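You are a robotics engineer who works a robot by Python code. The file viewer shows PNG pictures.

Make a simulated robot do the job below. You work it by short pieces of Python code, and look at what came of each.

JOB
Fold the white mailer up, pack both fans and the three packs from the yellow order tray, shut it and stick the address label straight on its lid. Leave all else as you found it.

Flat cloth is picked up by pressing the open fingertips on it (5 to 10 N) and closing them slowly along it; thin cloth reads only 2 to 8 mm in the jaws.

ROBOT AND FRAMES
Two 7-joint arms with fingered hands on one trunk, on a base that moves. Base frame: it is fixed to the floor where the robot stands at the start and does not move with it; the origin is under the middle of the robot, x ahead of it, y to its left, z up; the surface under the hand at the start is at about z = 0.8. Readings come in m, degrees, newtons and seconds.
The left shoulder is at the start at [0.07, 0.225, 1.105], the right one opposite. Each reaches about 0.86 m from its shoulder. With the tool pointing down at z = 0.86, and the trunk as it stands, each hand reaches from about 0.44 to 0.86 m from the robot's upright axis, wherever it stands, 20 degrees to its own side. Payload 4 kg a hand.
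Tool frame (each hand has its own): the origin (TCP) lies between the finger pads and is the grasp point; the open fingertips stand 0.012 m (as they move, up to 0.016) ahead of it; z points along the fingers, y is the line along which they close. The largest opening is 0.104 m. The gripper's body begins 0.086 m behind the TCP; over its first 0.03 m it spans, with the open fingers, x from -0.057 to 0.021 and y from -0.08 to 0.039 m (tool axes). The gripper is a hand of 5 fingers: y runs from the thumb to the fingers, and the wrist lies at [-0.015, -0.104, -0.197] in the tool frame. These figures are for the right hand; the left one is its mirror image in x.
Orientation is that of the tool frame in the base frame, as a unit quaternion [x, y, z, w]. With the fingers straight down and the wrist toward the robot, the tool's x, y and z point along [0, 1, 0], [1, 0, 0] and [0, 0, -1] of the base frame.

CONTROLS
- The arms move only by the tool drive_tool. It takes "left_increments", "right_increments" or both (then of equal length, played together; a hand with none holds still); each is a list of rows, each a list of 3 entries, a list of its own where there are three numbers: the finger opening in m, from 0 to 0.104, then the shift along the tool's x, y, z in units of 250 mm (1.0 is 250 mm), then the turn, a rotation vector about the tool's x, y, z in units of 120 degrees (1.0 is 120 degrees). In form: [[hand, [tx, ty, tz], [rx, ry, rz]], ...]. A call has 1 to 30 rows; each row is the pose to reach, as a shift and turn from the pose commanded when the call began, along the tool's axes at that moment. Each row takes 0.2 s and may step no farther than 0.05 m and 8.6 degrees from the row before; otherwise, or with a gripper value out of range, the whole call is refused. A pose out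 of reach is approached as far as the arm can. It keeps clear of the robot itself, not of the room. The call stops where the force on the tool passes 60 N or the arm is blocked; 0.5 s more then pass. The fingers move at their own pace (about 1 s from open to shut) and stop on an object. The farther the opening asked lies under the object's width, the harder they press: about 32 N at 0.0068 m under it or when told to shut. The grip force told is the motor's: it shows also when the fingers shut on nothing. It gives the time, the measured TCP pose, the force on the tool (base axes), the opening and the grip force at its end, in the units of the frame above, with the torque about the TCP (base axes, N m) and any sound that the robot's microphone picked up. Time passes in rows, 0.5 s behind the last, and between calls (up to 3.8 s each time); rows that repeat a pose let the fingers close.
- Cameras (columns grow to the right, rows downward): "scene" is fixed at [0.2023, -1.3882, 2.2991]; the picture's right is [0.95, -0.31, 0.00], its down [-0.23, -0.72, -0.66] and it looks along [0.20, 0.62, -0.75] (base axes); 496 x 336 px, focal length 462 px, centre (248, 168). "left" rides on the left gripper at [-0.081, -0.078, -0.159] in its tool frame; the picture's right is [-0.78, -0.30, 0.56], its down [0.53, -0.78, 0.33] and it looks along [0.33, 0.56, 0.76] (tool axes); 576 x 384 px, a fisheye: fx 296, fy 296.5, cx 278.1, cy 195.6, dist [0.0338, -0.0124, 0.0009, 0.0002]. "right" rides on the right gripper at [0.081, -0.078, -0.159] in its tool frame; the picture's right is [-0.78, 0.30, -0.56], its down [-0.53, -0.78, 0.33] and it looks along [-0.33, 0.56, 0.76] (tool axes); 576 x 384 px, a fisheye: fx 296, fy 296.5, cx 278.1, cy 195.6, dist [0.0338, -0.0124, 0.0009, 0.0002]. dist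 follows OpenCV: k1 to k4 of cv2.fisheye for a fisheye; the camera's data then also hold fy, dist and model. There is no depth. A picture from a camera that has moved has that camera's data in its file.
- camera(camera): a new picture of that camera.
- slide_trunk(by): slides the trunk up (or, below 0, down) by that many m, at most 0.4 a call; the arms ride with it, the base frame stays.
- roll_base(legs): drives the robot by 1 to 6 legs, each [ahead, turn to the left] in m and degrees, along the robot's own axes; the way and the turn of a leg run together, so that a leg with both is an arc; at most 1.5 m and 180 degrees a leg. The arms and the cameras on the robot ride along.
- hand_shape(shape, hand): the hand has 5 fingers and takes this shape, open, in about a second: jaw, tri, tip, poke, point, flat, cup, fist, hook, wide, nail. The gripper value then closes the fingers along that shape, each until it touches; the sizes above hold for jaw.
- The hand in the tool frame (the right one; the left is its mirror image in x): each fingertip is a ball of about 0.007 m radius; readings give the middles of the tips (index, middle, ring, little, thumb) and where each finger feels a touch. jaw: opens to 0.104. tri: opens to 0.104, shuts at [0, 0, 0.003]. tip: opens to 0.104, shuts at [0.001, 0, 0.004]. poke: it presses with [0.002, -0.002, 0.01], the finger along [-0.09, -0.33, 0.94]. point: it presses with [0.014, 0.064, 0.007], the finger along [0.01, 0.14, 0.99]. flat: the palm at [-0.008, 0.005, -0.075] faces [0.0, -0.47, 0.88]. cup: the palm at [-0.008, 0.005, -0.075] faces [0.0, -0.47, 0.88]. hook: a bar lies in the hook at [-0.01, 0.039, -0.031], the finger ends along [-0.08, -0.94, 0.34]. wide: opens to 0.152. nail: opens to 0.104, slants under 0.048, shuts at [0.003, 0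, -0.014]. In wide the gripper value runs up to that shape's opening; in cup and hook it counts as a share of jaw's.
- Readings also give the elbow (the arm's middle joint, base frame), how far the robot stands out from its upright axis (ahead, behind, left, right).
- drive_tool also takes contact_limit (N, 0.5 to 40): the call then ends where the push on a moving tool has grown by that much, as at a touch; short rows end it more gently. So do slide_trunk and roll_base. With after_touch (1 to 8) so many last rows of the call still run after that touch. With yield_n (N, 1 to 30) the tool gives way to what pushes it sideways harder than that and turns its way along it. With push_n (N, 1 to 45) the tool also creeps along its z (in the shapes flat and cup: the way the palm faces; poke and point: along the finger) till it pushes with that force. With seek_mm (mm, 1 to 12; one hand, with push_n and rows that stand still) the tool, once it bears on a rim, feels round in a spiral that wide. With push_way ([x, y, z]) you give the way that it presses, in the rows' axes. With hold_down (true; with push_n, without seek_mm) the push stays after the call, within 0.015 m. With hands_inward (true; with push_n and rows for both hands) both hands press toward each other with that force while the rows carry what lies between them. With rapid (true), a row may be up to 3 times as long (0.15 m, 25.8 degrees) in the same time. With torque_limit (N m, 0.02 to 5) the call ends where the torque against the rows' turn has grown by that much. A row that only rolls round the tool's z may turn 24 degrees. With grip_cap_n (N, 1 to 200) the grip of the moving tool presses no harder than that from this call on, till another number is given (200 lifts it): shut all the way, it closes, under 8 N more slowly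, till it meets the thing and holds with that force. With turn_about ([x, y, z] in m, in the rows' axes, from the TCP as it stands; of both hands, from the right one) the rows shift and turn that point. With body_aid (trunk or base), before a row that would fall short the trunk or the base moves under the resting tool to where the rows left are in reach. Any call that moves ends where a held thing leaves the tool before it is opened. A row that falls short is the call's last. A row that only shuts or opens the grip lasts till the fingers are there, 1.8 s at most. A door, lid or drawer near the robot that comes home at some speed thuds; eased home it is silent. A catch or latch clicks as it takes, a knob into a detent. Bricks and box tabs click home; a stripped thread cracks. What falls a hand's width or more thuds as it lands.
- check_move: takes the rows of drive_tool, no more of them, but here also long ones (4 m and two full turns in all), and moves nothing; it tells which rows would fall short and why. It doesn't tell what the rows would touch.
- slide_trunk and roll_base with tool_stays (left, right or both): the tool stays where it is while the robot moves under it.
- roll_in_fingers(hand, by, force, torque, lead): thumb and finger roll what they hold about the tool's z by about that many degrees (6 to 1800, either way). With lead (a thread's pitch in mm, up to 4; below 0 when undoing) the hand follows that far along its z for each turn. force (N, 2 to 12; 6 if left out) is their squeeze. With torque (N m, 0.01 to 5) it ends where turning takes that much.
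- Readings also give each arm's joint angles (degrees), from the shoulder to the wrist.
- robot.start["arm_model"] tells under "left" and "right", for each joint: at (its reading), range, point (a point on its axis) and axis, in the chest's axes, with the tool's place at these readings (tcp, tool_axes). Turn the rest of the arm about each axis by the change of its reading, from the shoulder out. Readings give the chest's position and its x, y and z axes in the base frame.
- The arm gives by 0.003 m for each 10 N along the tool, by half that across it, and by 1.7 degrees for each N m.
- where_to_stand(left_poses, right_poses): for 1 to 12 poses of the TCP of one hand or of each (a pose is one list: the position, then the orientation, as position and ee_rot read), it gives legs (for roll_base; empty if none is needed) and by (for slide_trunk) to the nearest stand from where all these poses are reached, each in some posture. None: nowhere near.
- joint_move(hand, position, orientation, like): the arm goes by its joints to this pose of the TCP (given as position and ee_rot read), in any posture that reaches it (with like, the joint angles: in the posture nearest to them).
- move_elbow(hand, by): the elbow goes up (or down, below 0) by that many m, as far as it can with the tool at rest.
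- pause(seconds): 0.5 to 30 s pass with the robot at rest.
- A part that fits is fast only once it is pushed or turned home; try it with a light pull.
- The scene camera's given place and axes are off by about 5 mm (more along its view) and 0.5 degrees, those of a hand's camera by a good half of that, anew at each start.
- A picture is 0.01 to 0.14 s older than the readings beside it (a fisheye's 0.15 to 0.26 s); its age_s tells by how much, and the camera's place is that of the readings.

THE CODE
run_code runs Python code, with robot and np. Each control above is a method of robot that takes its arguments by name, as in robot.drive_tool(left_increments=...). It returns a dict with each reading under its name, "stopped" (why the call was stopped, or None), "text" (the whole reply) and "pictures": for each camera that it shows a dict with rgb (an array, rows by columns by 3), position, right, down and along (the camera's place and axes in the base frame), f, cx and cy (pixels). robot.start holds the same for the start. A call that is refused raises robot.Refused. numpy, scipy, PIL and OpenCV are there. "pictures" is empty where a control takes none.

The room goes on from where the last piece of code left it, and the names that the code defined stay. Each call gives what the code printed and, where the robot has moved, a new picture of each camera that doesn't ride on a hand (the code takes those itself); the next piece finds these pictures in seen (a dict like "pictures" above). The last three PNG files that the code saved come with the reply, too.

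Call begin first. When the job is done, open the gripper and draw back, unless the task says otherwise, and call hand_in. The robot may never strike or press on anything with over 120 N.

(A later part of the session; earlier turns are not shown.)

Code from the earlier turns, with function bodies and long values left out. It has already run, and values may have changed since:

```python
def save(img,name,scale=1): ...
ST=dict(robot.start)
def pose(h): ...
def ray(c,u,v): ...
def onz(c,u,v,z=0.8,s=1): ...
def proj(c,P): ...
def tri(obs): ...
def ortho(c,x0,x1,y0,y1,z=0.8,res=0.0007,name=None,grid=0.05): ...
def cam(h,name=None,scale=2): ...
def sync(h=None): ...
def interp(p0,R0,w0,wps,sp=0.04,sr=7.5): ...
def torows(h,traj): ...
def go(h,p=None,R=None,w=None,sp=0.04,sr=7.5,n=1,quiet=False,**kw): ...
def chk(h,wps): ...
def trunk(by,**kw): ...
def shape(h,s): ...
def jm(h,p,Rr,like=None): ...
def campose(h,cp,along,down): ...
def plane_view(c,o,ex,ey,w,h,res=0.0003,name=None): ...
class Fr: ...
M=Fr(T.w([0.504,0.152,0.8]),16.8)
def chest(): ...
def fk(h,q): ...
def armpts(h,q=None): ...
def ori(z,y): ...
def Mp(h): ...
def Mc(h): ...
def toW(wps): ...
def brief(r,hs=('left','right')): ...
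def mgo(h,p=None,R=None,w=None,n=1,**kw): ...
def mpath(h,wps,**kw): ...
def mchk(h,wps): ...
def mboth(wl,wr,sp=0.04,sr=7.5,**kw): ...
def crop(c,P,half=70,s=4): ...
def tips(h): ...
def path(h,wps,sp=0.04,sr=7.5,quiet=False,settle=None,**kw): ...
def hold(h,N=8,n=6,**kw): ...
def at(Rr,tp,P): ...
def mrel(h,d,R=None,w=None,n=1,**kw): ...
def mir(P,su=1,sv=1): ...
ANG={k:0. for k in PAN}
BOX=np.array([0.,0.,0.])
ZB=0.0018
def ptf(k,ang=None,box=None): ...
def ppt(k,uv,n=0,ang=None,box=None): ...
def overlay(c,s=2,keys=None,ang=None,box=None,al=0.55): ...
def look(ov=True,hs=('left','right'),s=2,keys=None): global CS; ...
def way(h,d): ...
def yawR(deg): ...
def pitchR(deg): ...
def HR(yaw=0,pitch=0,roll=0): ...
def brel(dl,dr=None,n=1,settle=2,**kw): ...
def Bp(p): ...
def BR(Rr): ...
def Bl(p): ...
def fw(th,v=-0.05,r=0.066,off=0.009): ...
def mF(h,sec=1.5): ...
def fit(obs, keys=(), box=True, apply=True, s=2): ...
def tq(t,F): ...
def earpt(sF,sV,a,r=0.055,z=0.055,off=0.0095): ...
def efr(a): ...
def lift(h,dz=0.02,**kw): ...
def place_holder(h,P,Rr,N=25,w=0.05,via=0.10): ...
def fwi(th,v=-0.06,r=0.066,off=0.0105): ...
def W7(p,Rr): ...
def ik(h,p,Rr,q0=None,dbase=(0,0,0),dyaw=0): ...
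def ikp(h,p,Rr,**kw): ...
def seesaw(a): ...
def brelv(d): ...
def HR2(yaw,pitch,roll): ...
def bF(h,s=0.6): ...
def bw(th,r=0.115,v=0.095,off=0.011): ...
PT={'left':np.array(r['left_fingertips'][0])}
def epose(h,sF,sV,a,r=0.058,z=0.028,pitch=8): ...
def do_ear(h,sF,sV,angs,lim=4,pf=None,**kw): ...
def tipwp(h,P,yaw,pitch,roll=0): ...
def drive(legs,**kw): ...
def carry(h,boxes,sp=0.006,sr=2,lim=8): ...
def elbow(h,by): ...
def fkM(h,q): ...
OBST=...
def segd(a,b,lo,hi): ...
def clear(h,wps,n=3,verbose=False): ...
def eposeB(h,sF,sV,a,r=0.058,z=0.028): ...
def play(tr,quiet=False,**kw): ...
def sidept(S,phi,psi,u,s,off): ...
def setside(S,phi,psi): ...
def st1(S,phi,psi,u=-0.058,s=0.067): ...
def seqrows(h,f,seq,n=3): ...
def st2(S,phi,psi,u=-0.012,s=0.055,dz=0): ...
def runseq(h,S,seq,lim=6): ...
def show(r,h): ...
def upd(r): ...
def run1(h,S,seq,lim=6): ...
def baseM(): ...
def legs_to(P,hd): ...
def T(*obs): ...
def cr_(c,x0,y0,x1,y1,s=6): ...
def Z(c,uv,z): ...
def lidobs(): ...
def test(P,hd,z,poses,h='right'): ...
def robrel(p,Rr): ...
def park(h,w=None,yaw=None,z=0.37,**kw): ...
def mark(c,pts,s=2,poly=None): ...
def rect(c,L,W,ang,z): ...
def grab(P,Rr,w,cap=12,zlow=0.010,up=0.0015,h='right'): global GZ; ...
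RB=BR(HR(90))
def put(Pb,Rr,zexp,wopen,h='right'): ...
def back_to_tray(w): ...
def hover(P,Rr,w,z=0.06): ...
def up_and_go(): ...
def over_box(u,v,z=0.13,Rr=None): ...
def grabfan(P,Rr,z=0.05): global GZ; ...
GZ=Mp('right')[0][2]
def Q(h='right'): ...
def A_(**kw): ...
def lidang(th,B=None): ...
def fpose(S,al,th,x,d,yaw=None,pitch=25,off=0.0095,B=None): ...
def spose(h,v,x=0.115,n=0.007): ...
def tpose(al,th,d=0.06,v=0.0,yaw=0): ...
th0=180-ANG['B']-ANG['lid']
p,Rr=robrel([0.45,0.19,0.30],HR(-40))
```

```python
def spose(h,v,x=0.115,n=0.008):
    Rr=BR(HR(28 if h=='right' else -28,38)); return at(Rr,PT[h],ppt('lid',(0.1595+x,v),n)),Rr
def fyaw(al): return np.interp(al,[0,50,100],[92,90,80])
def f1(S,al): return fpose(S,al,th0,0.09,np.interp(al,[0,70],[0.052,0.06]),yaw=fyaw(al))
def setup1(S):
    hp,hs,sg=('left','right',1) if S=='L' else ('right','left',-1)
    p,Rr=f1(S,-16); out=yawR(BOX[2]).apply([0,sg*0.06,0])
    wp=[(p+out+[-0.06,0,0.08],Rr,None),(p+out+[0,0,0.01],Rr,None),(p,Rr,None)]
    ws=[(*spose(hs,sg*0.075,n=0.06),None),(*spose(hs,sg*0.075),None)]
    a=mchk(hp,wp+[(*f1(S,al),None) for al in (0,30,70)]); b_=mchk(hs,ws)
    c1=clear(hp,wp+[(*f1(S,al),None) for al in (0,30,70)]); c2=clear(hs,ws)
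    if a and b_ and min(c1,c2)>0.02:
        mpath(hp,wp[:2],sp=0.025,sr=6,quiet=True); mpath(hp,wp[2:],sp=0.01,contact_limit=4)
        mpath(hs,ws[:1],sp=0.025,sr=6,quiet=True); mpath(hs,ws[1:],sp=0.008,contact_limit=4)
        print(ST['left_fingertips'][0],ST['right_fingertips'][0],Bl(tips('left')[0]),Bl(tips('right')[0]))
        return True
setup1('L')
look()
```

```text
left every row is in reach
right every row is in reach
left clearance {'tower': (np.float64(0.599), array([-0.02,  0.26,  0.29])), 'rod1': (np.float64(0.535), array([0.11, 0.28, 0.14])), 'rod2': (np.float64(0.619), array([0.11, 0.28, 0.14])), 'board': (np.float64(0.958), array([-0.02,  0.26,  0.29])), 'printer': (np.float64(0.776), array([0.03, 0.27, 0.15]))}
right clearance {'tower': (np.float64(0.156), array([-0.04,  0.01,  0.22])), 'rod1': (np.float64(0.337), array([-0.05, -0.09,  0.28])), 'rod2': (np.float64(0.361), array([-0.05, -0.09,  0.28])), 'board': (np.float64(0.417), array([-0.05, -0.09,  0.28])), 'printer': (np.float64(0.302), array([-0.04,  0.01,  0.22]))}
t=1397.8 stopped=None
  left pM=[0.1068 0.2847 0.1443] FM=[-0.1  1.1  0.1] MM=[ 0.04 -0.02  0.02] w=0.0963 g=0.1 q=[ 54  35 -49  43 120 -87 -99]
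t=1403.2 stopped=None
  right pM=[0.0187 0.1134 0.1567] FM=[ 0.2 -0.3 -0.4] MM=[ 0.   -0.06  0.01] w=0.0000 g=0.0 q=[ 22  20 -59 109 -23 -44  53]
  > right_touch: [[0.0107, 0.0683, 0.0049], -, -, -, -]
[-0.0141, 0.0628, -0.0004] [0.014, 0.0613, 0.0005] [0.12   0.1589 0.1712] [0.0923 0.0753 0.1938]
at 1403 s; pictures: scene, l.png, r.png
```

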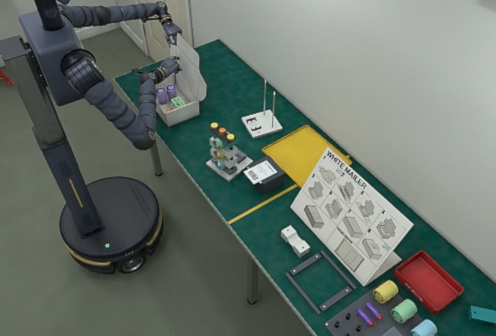

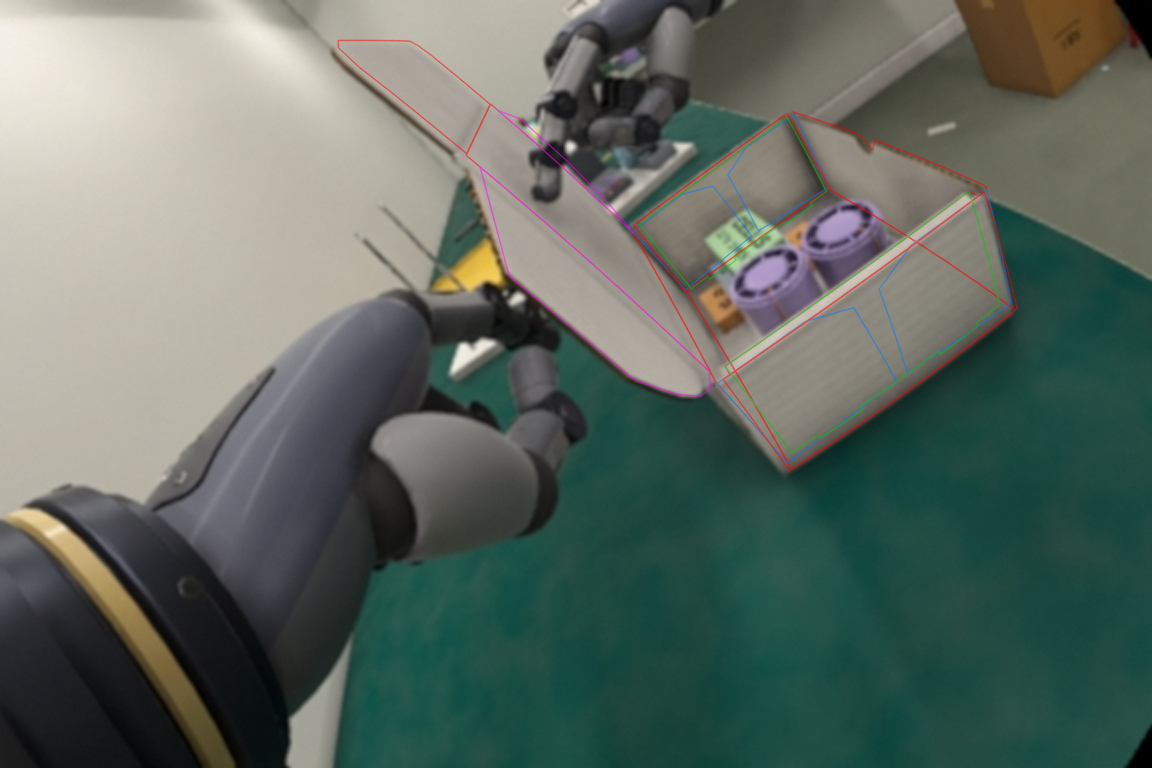

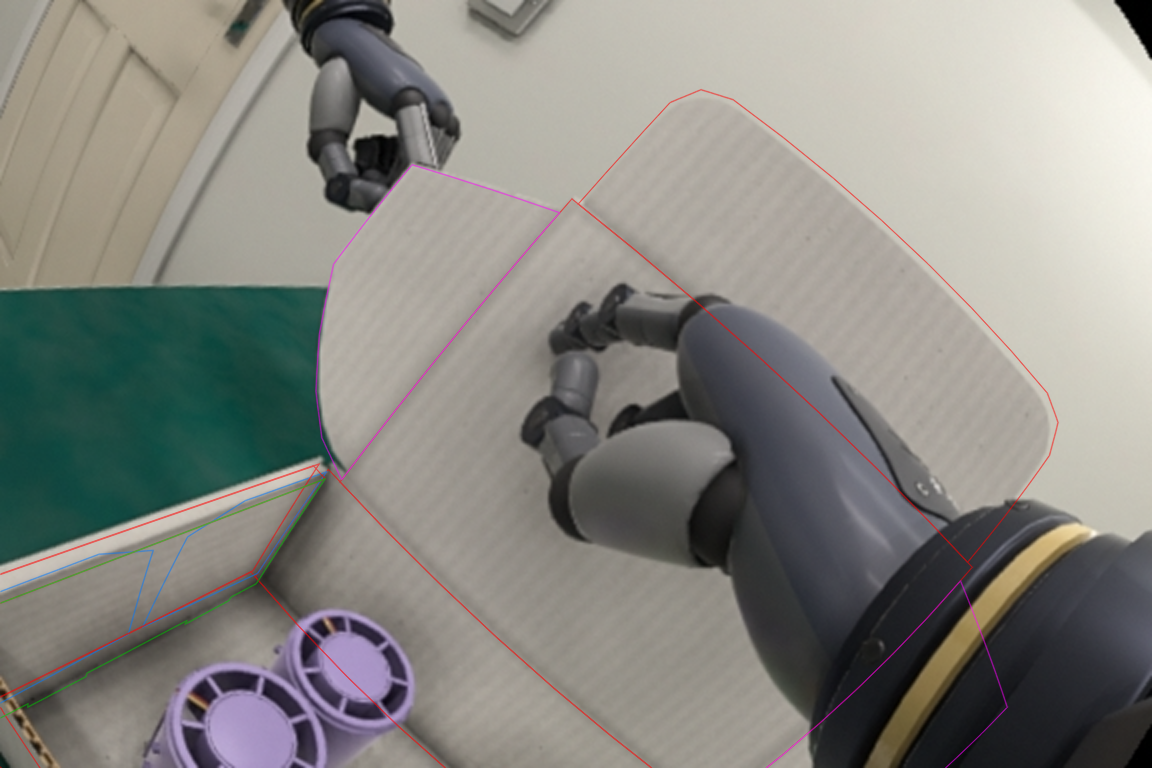

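```python
PT['left']=np.array([-0.0141,0.0622,0.0]); PT['right']=np.array([0.014,0.062,0.0003])
def runf1(S,als):
    hp,hs=('left','right') if S=='L' else ('right','left')
    for a,b_ in zip(als[:-1],als[1:]):
        r=mpath(hp,[(*f1(S,al),None) for al in np.linspace(a,b_,5)[1:]],sp=0.005,sr=4,quiet=True,contact_limit=6)
        print(b_,bF(hp,0.5),ST[hp+'_touch'],yawR(-BOX[2]).apply(M.R.inv().apply(ST[hs+'_force'])).round(1)); ANG['f'+S]=b_
        if r['stopped']: return False
    return True
runf1('L',[-16,10,30,50,72])
look()
```

```text
10 [ 0.4 -0.1  0.3] [[-0.0214, 0.0615, -0.0156], None, None, None, None] [-1.4  0.1  0. ]
30 [ 2.   1.  -0.8] [[-0.0185, 0.0689, 0.0017], None, None, None, None] [-3.2 -0.3 -0.6]
50 [ 1.8  1.6 -0.8] [[-0.0191, 0.0682, 0.0044], None, None, None, None] [-2.7 -0.8 -0.1]
72 [ 1.4  1.7 -0.1] [[-0.0189, 0.0679, 0.0044], None, None, None, None] [-1.6 -1.4  0.3]
at 1413 s; pictures: scene, l.png, r.png
```

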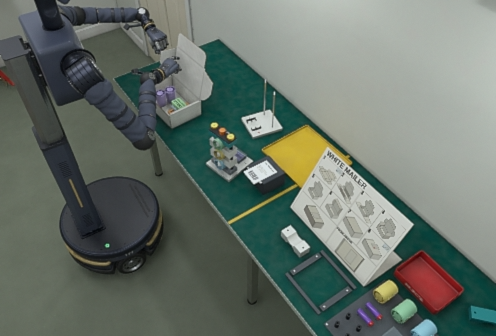

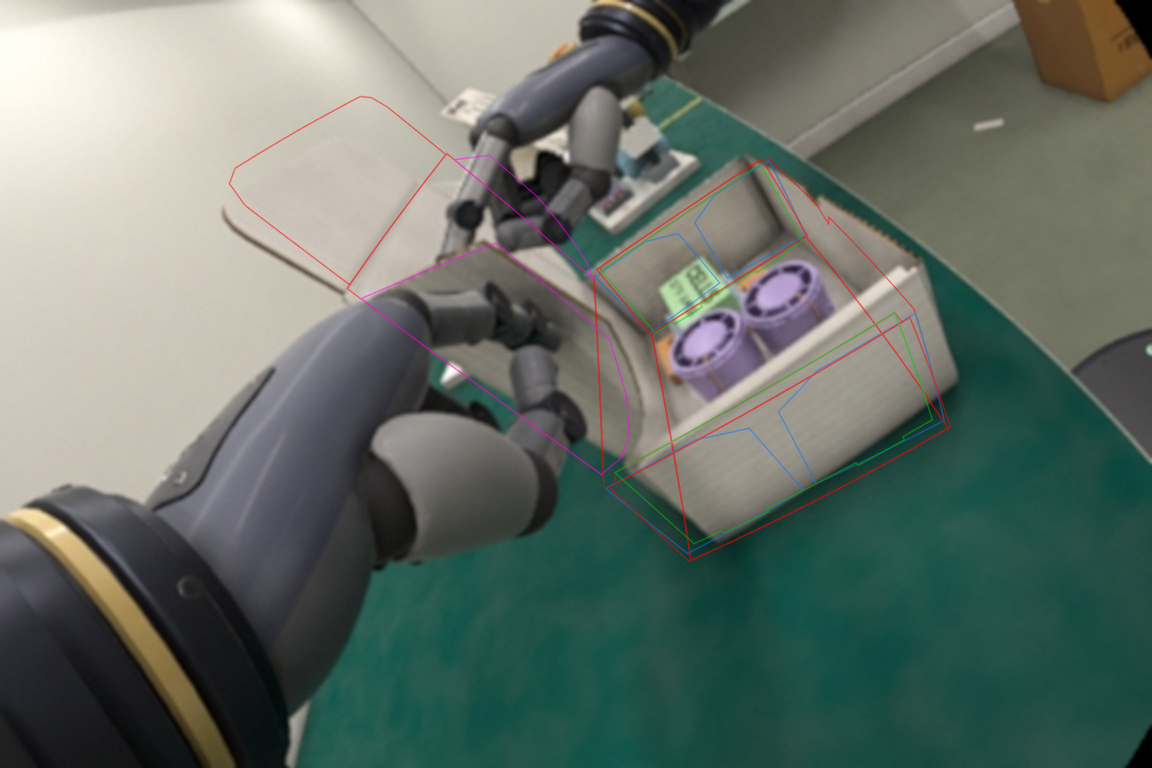

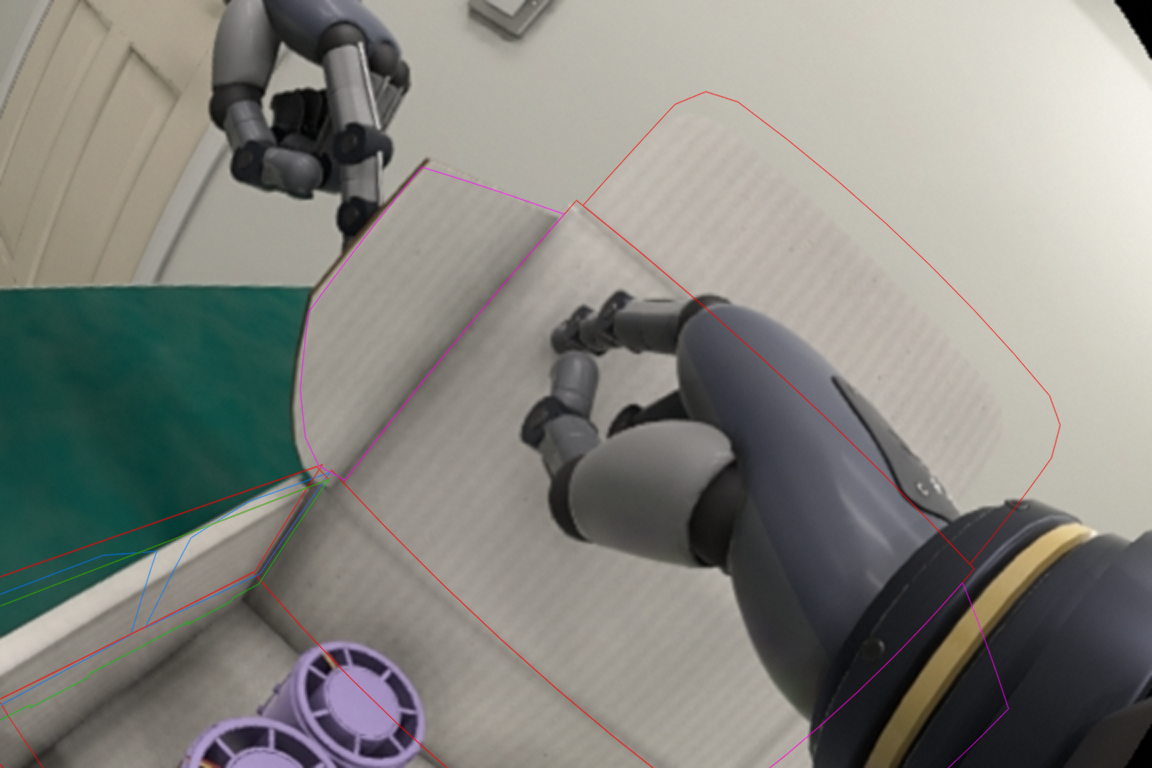

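```python
mpath('left',[(*f1('L',al),None) for al in (60,45,30,15)],sp=0.01,quiet=True)
p,Rr=Mc('left'); mpath('left',[(p+[0,0.05,0.03],Rr,None)],sp=0.02,quiet=True)
p,Rr=Mc('right'); mpath('right',[(p+[-0.05,-0.03,0.02],Rr,None)],sp=0.02,quiet=True)
wl=[(Bp([-0.03,0.18,0.25]),BR(HR(-50,10)),None)]; wr=[(Bp([-0.03,-0.16,0.25]),BR(HR(50,10)),None)]
if mchk('left',wl) and mchk('right',wr): mboth(wl,wr,sp=0.025,sr=6,quiet=True)
ANG['fL']=35; BOX[:]=[-0.036,0.076,3]
look()
```

```text
left every row is in reach
right every row is in reach
at 1422 s; pictures: scene, l.png, r.png
```

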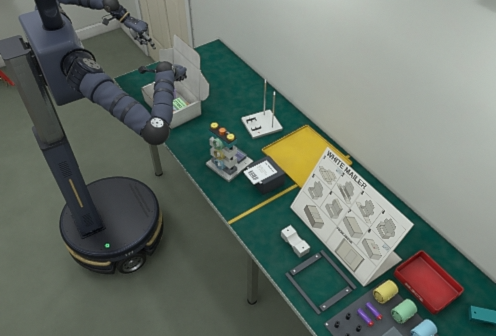

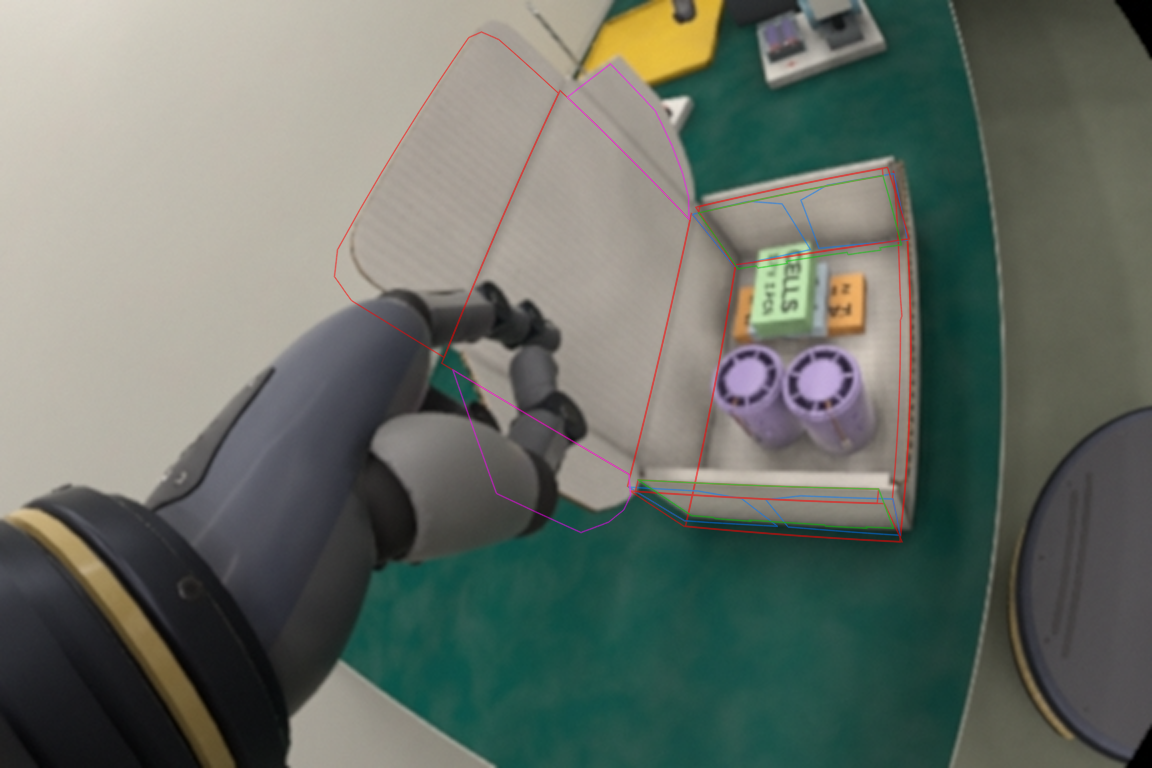

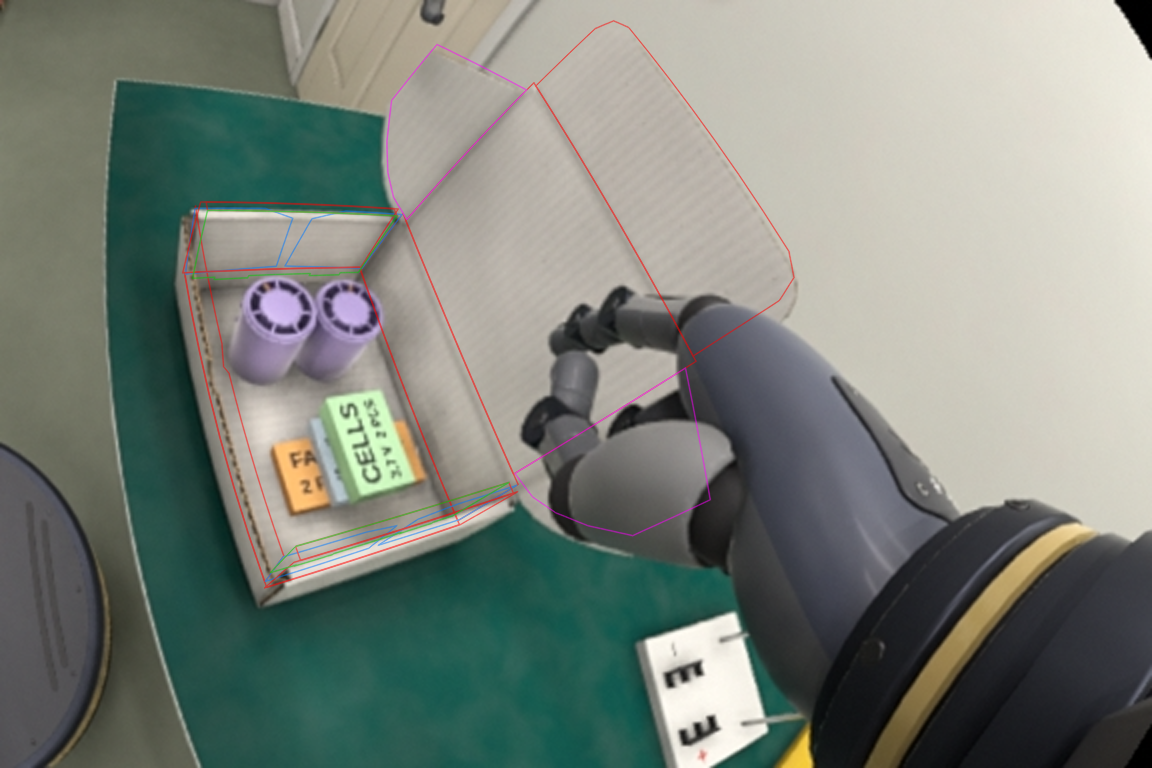

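```python
cl,cr=CS['left'],CS['right']
fit([(cl,'base',(-0.0805,0.124),(911,530)),(cl,'F',(-0.1605,-0.1205),(901,160)),(cl,'lid',(0.3165,-0.1125),(572,82)),(cl,'lid',(0.1595,-0.1125),(694,208)),(cl,'fR',(0.286,-0.1845),(619,56)),(cl,'fL',(0.228,0.1845),(597,510)),
(cr,'base',(-0.0805,-0.124),(261,606)),(cr,'F',(-0.1605,0.1205),(185,217)),(cr,'lid',(0.3165,0.1125),(536,87)),(cr,'fL',(0.286,0.1845),(438,47)),(cr,'base',(0.0805,-0.124),(463,540))],keys=('lid','fL','fR'))
th0=180-ANG['B']-ANG['lid']
def spose(h,v,x=0.105,n=0.0095):
    Rr=BR(HR(26 if h=='right' else -26,38)); return at(Rr,PT[h],ppt('lid',(0.1595+x,v),n)),Rr
save(overlay(cl),'a.png')
setup1('R')
look()
```

```text
box [-0.042   0.0655  2.9619] {'lid': np.float64(-4.6), 'fL': np.float64(37.0), 'fR': np.float64(0.5)} res [-0. -4. -1. -0. -4. -2.  4.  1. -1. -1. -0.  2.  1. -2.  3. -1. -1.  4. -3.  4. -6. -1.]
right right hand would fall short: row 2, 3 (row 2: the arm is stretched; short by 0.021 m and 0.0 degrees; another posture of the arm reaches the last pose; with body_aid the robot looks for a place from which the rows are in reach)
left every row is in reach
right clearance {'tower': (np.float64(0.028), array([ 0.04, -0.14,  0.15])), 'rod1': (np.float64(0.1), array([ 0.11, -0.14,  0.14])), 'rod2': (np.float64(0.083), array([ 0.11, -0.14,  0.14])), 'board': (np.float64(0.298), array([ 0.1 , -0.2 ,  0.17])), 'printer': (np.float64(0.184), array([ 0.11, -0.2 ,  0.15]))}
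left clearance {'tower': (np.float64(0.344), array([0.01, 0.03, 0.15])), 'rod1': (np.float64(0.385), array([0.01, 0.03, 0.15])), 'rod2': (np.float64(0.441), array([0.01, 0.03, 0.15])), 'board': (np.float64(0.735), array([0.01, 0.03, 0.15])), 'printer': (np.float64(0.516), array([0.01, 0.03, 0.15]))}
at 1422 s; pictures: scene, a.png, l.png, r.png
```

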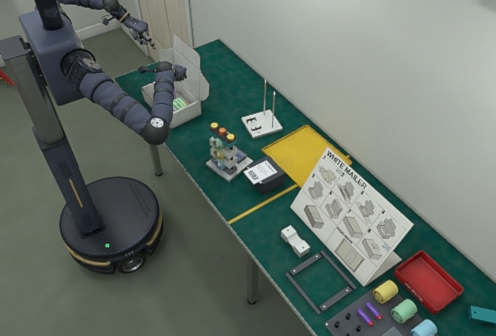

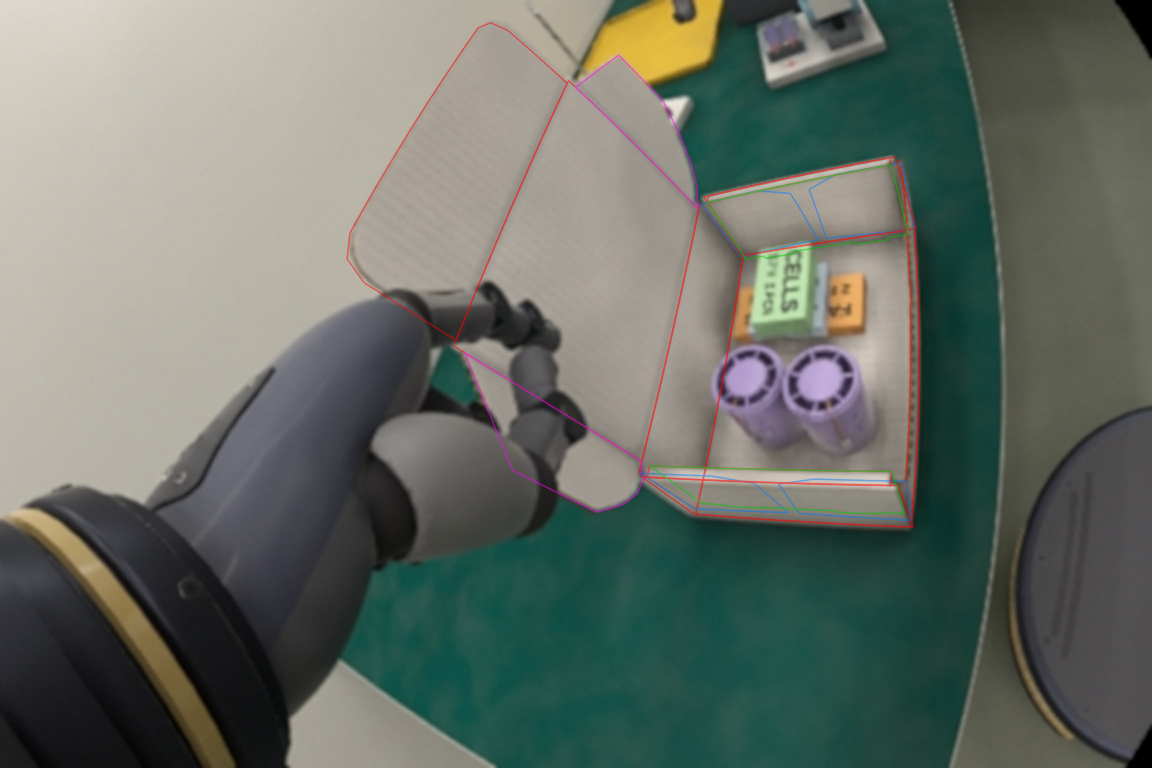

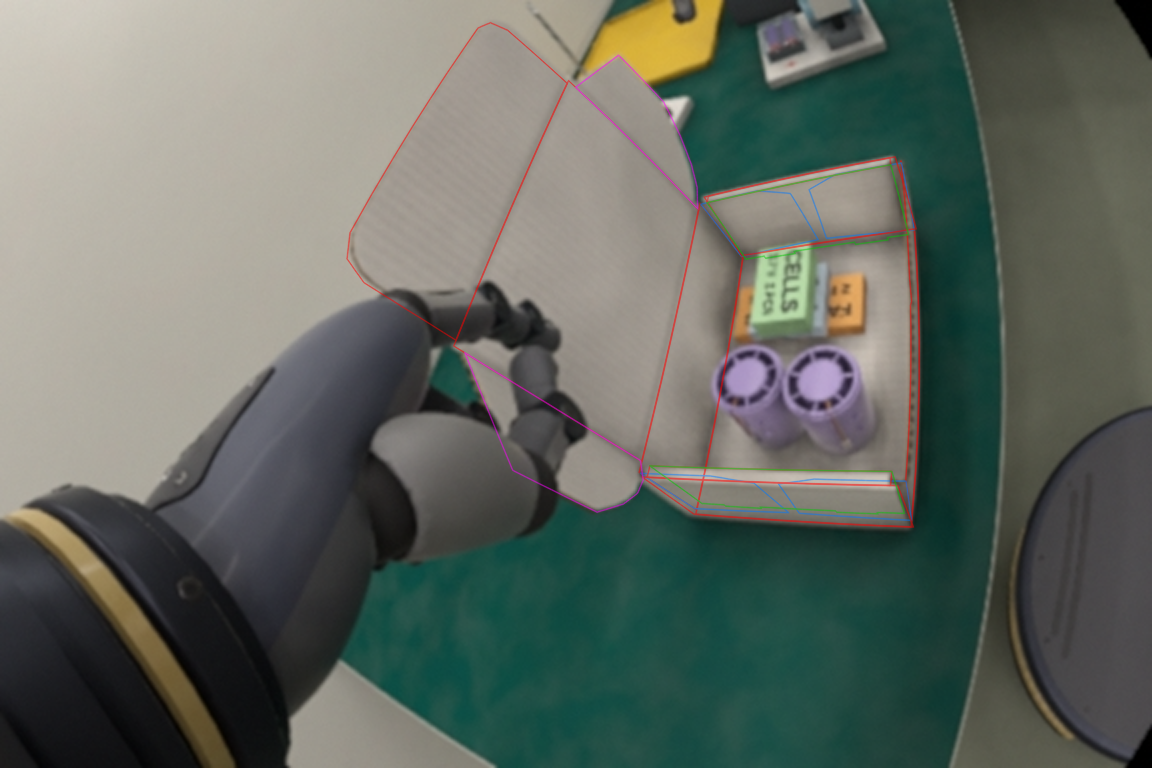

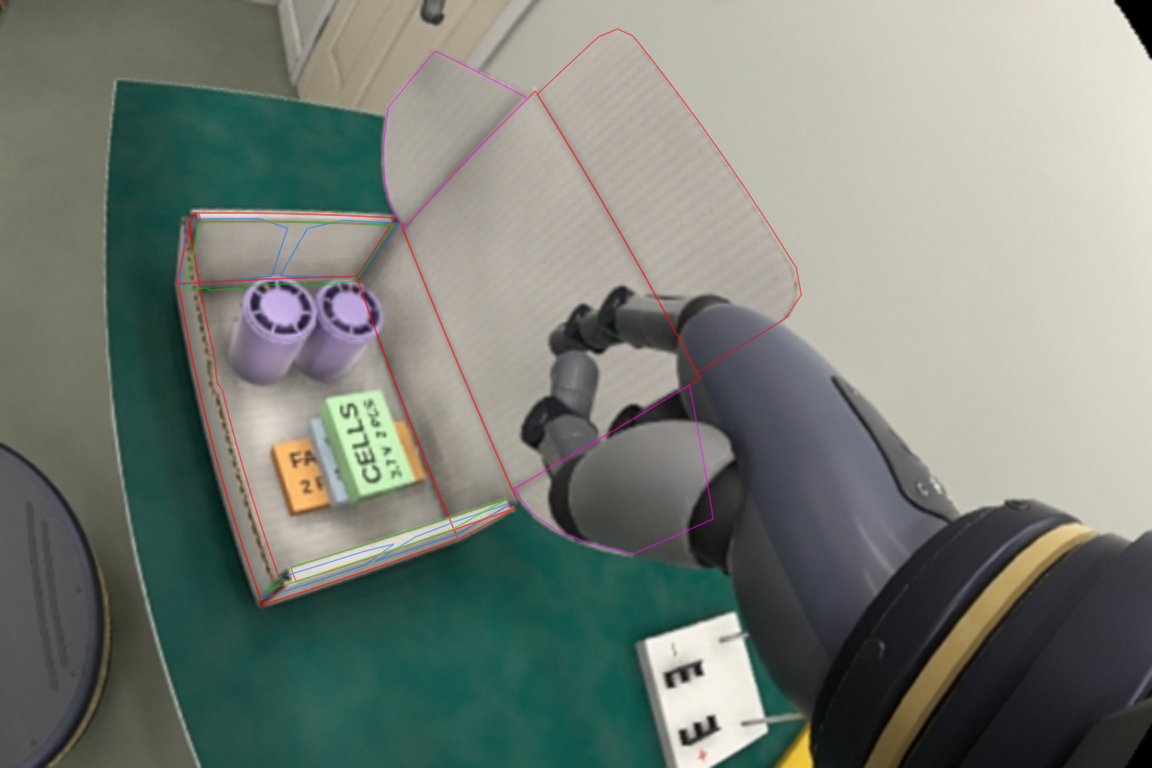

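```python
mrel('right',[-0.05,-0.06,0.02],quiet=True,sp=0.03)
drive([[0.015,8]])
def f1(S,al): return fpose(S,al,th0,0.09,np.interp(al,[0,70],[0.052,0.06]),yaw=fyaw(al),pitch=17)
setup1('R')
print(M.l(ST['right_elbow']))
look()
```

```text
t=1424.4 stopped=None
  left pM=[-0.0756  0.3137  0.2491] FM=[0.5 0.2 0.3] MM=[ 0.01 -0.01  0.  ] w=0.0960 g=0.0 q=[ 40  77 -50 132  74 -42   3]
  right pM=[-0.0839 -0.09    0.2709] FM=[ 0.   0.5 -0.3] MM=[ 0.01 -0.    0.  ] w=0.0957 g=0.0 q=[ 49  86 -60 140  77 -39   4]
base in M [-0.4826  0.0805] 4.7
right every row is in reach
left every row is in reach
right clearance {'tower': (np.float64(0.055), array([ 0.11, -0.21,  0.16])), 'rod1': (np.float64(0.103), array([ 0.11, -0.21,  0.16])), 'rod2': (np.float64(0.092), array([ 0.11, -0.21,  0.16])), 'board': (np.float64(0.317), array([ 0.11, -0.21,  0.16])), 'printer': (np.float64(0.213), array([ 0.11, -0.21,  0.16]))}
left clearance {'tower': (np.float64(0.344), array([0.01, 0.03, 0.15])), 'rod1': (np.float64(0.385), array([0.01, 0.03, 0.15])), 'rod2': (np.float64(0.441), array([0.01, 0.03, 0.15])), 'board': (np.float64(0.735), array([0.01, 0.03, 0.15])), 'printer': (np.float64(0.516), array([0.01, 0.03, 0.15]))}
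t=1430.3 stopped=None
  right pM=[ 0.1088 -0.1443  0.1479] FM=[ 0.2 -0.4 -0.3] MM=[ 0.02  0.01 -0.05] w=0.0957 g=0.1 q=[ 55  45 -59  56 122 -80 -94]
  dev left [-0.0021  0.0033  0.0015] 0.4 deg
t=1436.5 stopped=None
  left pM=[0.0133 0.0313 0.1491] FM=[-1.3 -0.8  0.4] MM=[-0.01 -0.02 -0.03] w=0.0960 g=0.1 q=[ 14  12 -56 108 -30 -44  49]
  > left_touch: [[-0.0112, 0.0693, 0.0049], -, -, -, -]
[-0.0142, 0.0618, -0.0003] [0.0139, 0.062, -0.0003] [ 0.0907 -0.071   0.1875] [ 0.1241 -0.1589  0.1661]
[-0.1638 -0.3391  0.359 ]
at 1437 s; pictures: scene, l.png, r.png
```

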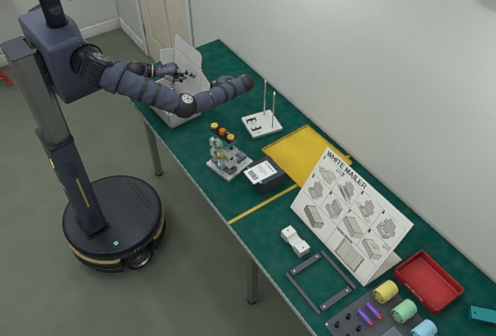

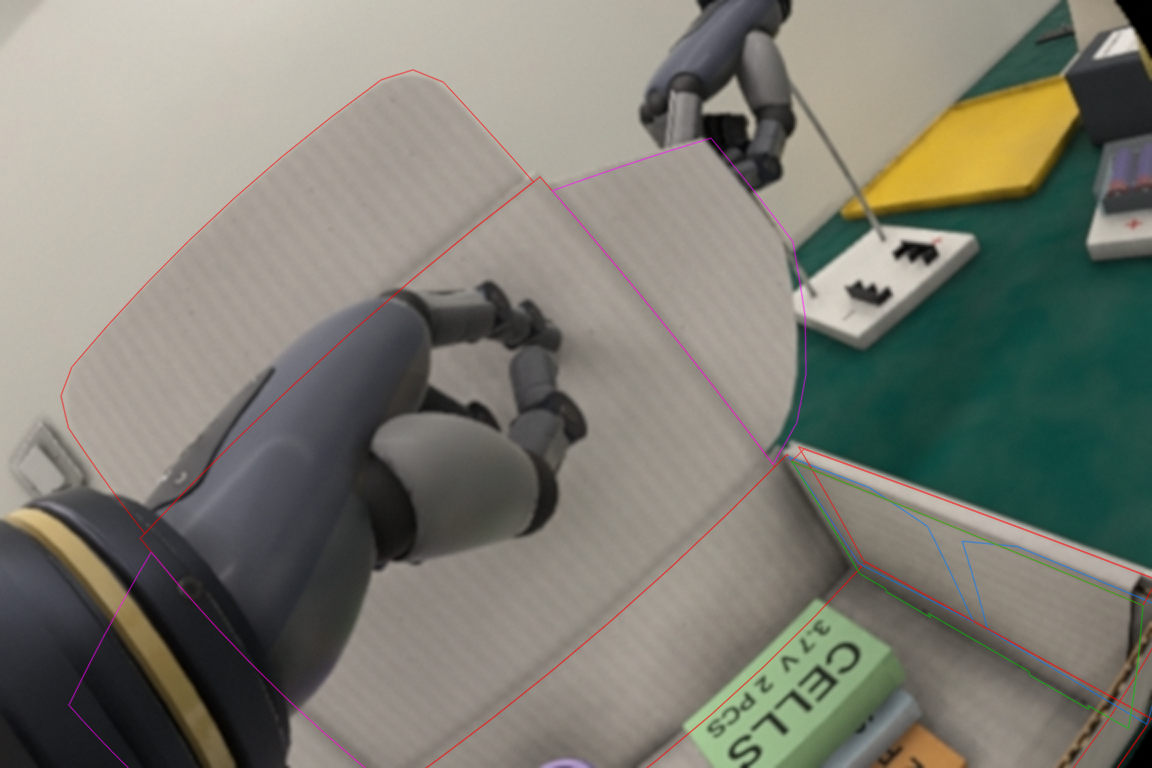

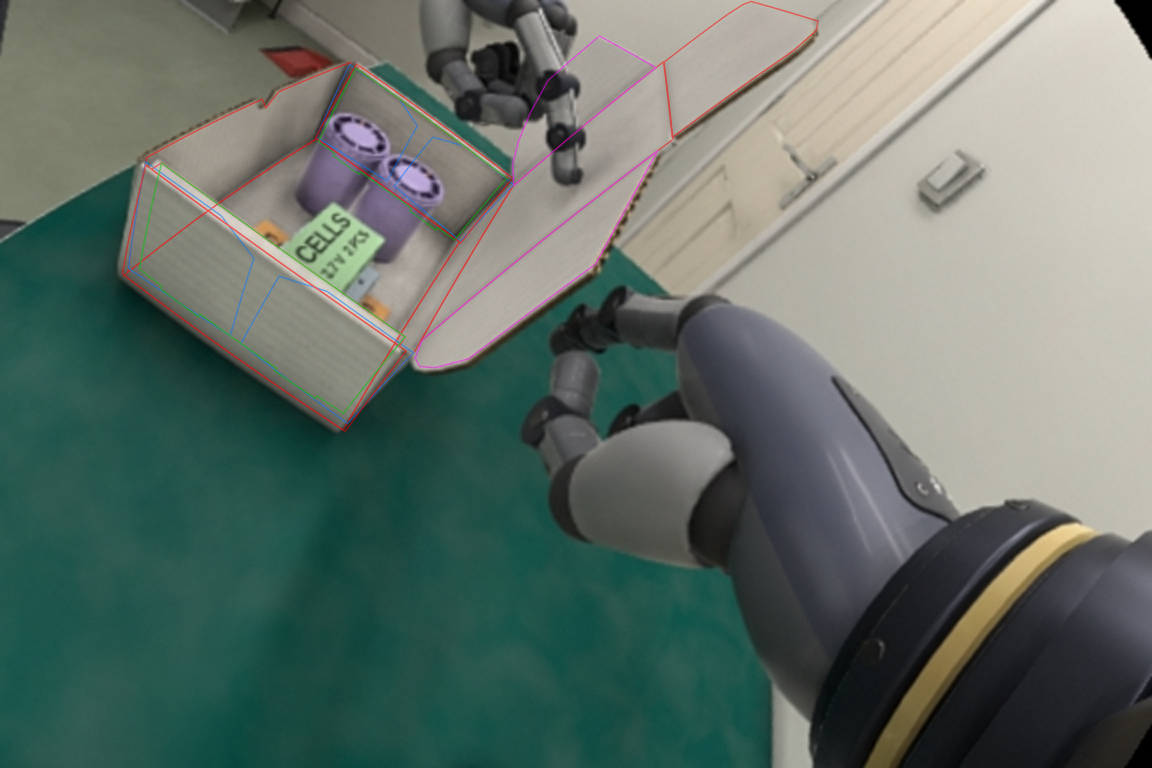

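```python
ok=runf1('R',[-16,10,30,50,72])
c1=cam('right')
mpath('right',[(*f1('R',al),None) for al in (60,45,30,15)],sp=0.01,quiet=True)
p,Rr=Mc('right'); mpath('right',[(p+[0,-0.04,0.04],Rr,None)],sp=0.02,quiet=True)
p,Rr=Mc('left'); mpath('left',[(p+[-0.05,0.03,0.02],Rr,None)],sp=0.02,quiet=True)
wl=[(Bp([-0.04,0.19,0.24]),BR(HR(-50,10)),None)]; wr=[(Bp([-0.02,-0.19,0.24]),BR(HR(50,10)),None)]
if mchk('left',wl) and mchk('right',wr): mboth(wl,wr,sp=0.025,sr=6,quiet=True)
ANG['fR']=36; BOX[:]=[-0.045,0.076,-2.5]
look(); print(Q('left'),Q())
```

```text
10 [ 1.3  0.1 -0.4] [[0.0215, 0.054, -0.041], None, None, None, None] [-2.4  0.5  0.4]
30 [ 2.9 -0.7 -0.3] [[0.0178, 0.0685, -0.0029], None, None, None, None] [-2.9 -0.1  0.7]
50 [ 1.9 -1.2 -1. ] [[0.0179, 0.0691, -0.0034], None, None, None, None] [-2.3  0.1  0. ]
72 [ 0.6 -1.8 -0.2] [[0.0187, 0.0695, 0.0052], None, None, None, None] [-0.7 -0.3 -0.5]
left every row is in reach
right every row is in reach
  dev left [-0.0024  0.0042  0.0003] 0.2 deg
[ 40  68 -52 137  62 -49  13] [ 44  86 -60 131  81 -33  -5]
at 1455 s; pictures: scene, l.png, r.png
```

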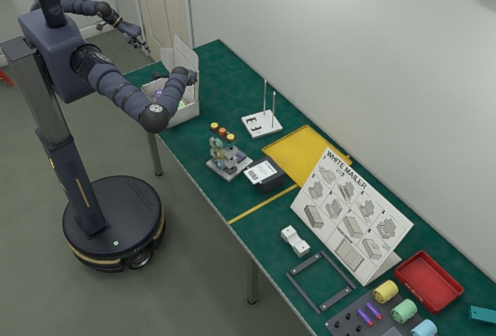

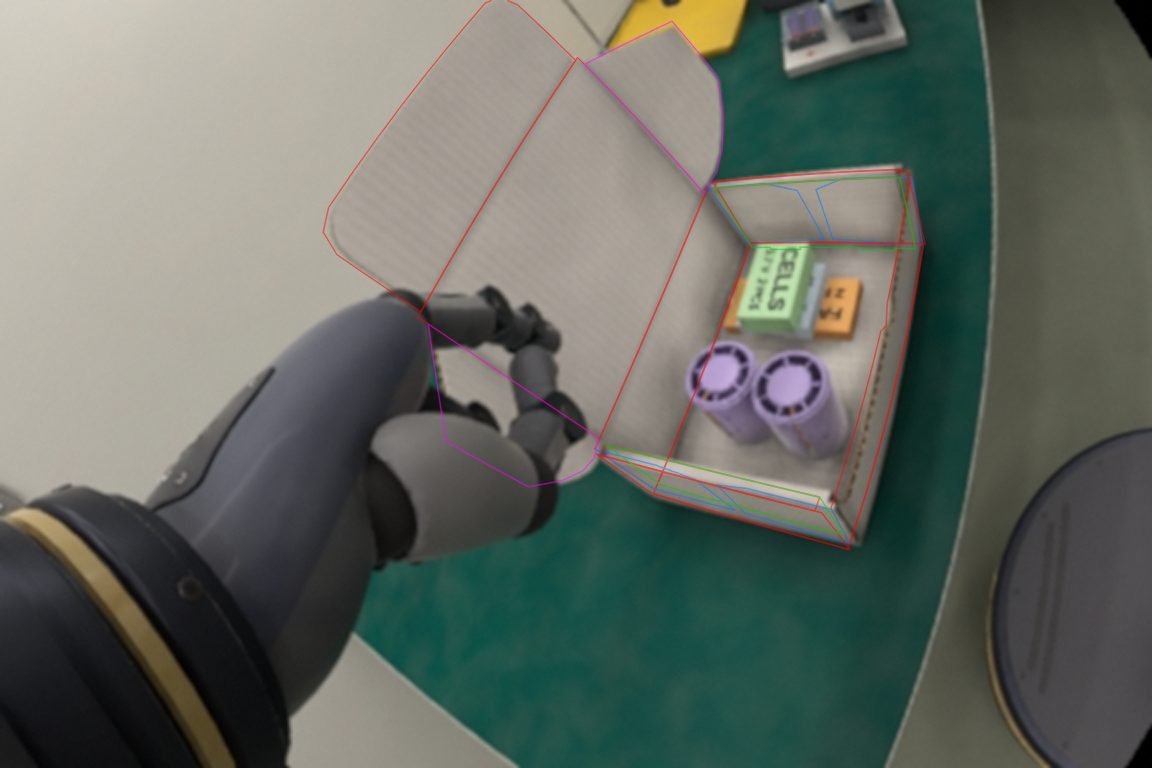

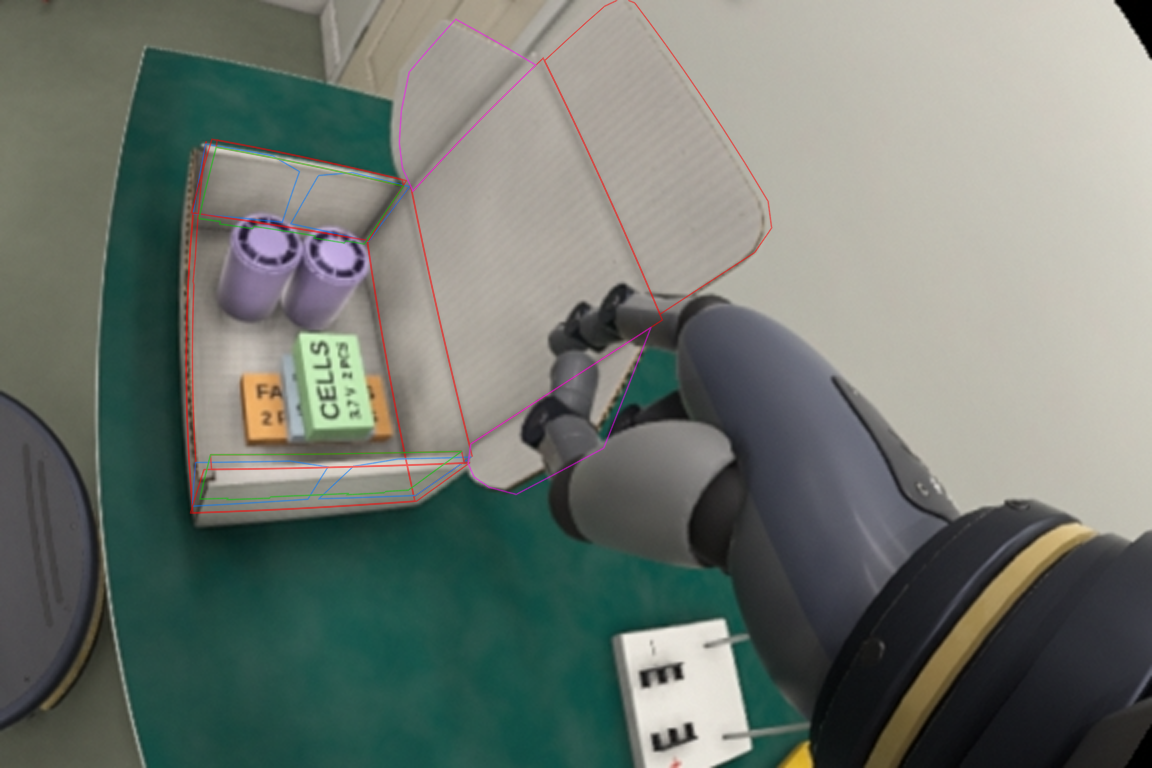

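```python
cl,cr=CS['left'],CS['right']
fit([(cl,'base',(-0.0805,0.124),(861,546)),(cl,'F',(-0.1605,-0.1205),(908,166)),(cl,'lid',(0.3165,-0.1125),(578,59)),(cl,'lid',(0.1595,-0.1125),(705,188)),(cl,'fR',(0.286,-0.1845),(671,24)),(cl,'base',(0.0805,0.124),(655,496)),
(cr,'base',(-0.0805,-0.124),(196,526)),(cr,'F',(-0.1605,0.1205),(196,148)),(cr,'lid',(0.3165,0.1125),(537,56)),(cr,'fL',(0.286,0.1845),(447,20)),(cr,'base',(0.0805,-0.124),(416,506)),(cr,'lid',(0.3165,-0.1125),(662,318))],keys=('lid','fL','fR'))
th0=180-ANG['B']-ANG['lid']
drive([[-0.09,0],[0,-5]])
shape('left','jaw'); shape('right','jaw')
wl=[(Bp([-0.035,0.1205,0.13]),BR(HR(-90)),0.03),(Bp([-0.035,0.1205,0.068]),BR(HR(-90)),0.03)]
TV=-0.025
p,Rr=tpose(0,th0,v=TV)
wr=[(p+[-0.10,-0.03,0.07],Rr,0.04),(p+[0,0,0.055],Rr,0.04)]
seqT=[(0,th0),(3,88),(12,88),(25,89),(45,90),(65,90),(85,90),(103,90)]
a=mchk('left',wl); b_=mchk('right',wr+[(*tpose(*s,v=TV),0.04) for s in seqT])
if a and b_:
    mpath('left',wl[:1],sp=0.025,sr=6,quiet=True); mpath('right',wr,sp=0.025,sr=6)
look()
```

```text
box [-0.0475  0.072  -0.697 ] {'lid': np.float64(-4.4), 'fL': np.float64(35.9), 'fR': np.float64(38.7)} res [-1. -5.  1.  1. -2. -2. -1.  5.  0. -4.  5. -3. -0. -4.  1. -2. -1. -1.  0. -3.  1. -3.  1.  3.]
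t=1457.4 stopped=None
  left pM=[-0.1677  0.2124  0.2411] FM=[0.2 0.3 0.4] MM=[-0.01  0.    0.03] w=0.0001 g=0.0 q=[ 40  68 -52 137  61 -50  13]
  right pM=[-0.1577 -0.1666  0.2388] FM=[ 0.8 -0.  -0.1] MM=[0.   0.05 0.01] w=0.0958 g=0.1 q=[ 44  86 -60 131  81 -33  -5]
base in M [-0.5693  0.0731] -0.2
left jaw [[-0.006, 0.057, 0.0031], [0.0108, 0.0556, 0.0048], [0.0279, 0.0544, 0.001], [0.0434, 0.0461, -0.0138], [-0.0017, -0.0569, 0.0036]] 0.0976
right jaw [[0.0062, 0.058, 0.0036], [-0.0107, 0.0552, 0.004], [-0.0269, 0.0478, 0.0022], [-0.0437, 0.0452, -0.0134], [0.0025, -0.0535, 0.0031]] 0.0932
left every row is in reach
right every row is in reach
t=1465.6 stopped=None
  right pM=[0.0703 0.0462 0.3548] FM=[-0.2  0.4 -0.2] MM=[ 0.02 -0.01 -0.02] w=0.0407 g=0.1 q=[ 76  17 -64  92  33 -91  61]
  > left_mean force: [-0.47, -0.29, 0.01]
  > right_mean force: [0.33, -0.2, -0.27]
at 1466 s; pictures: scene, l.png, r.png
```

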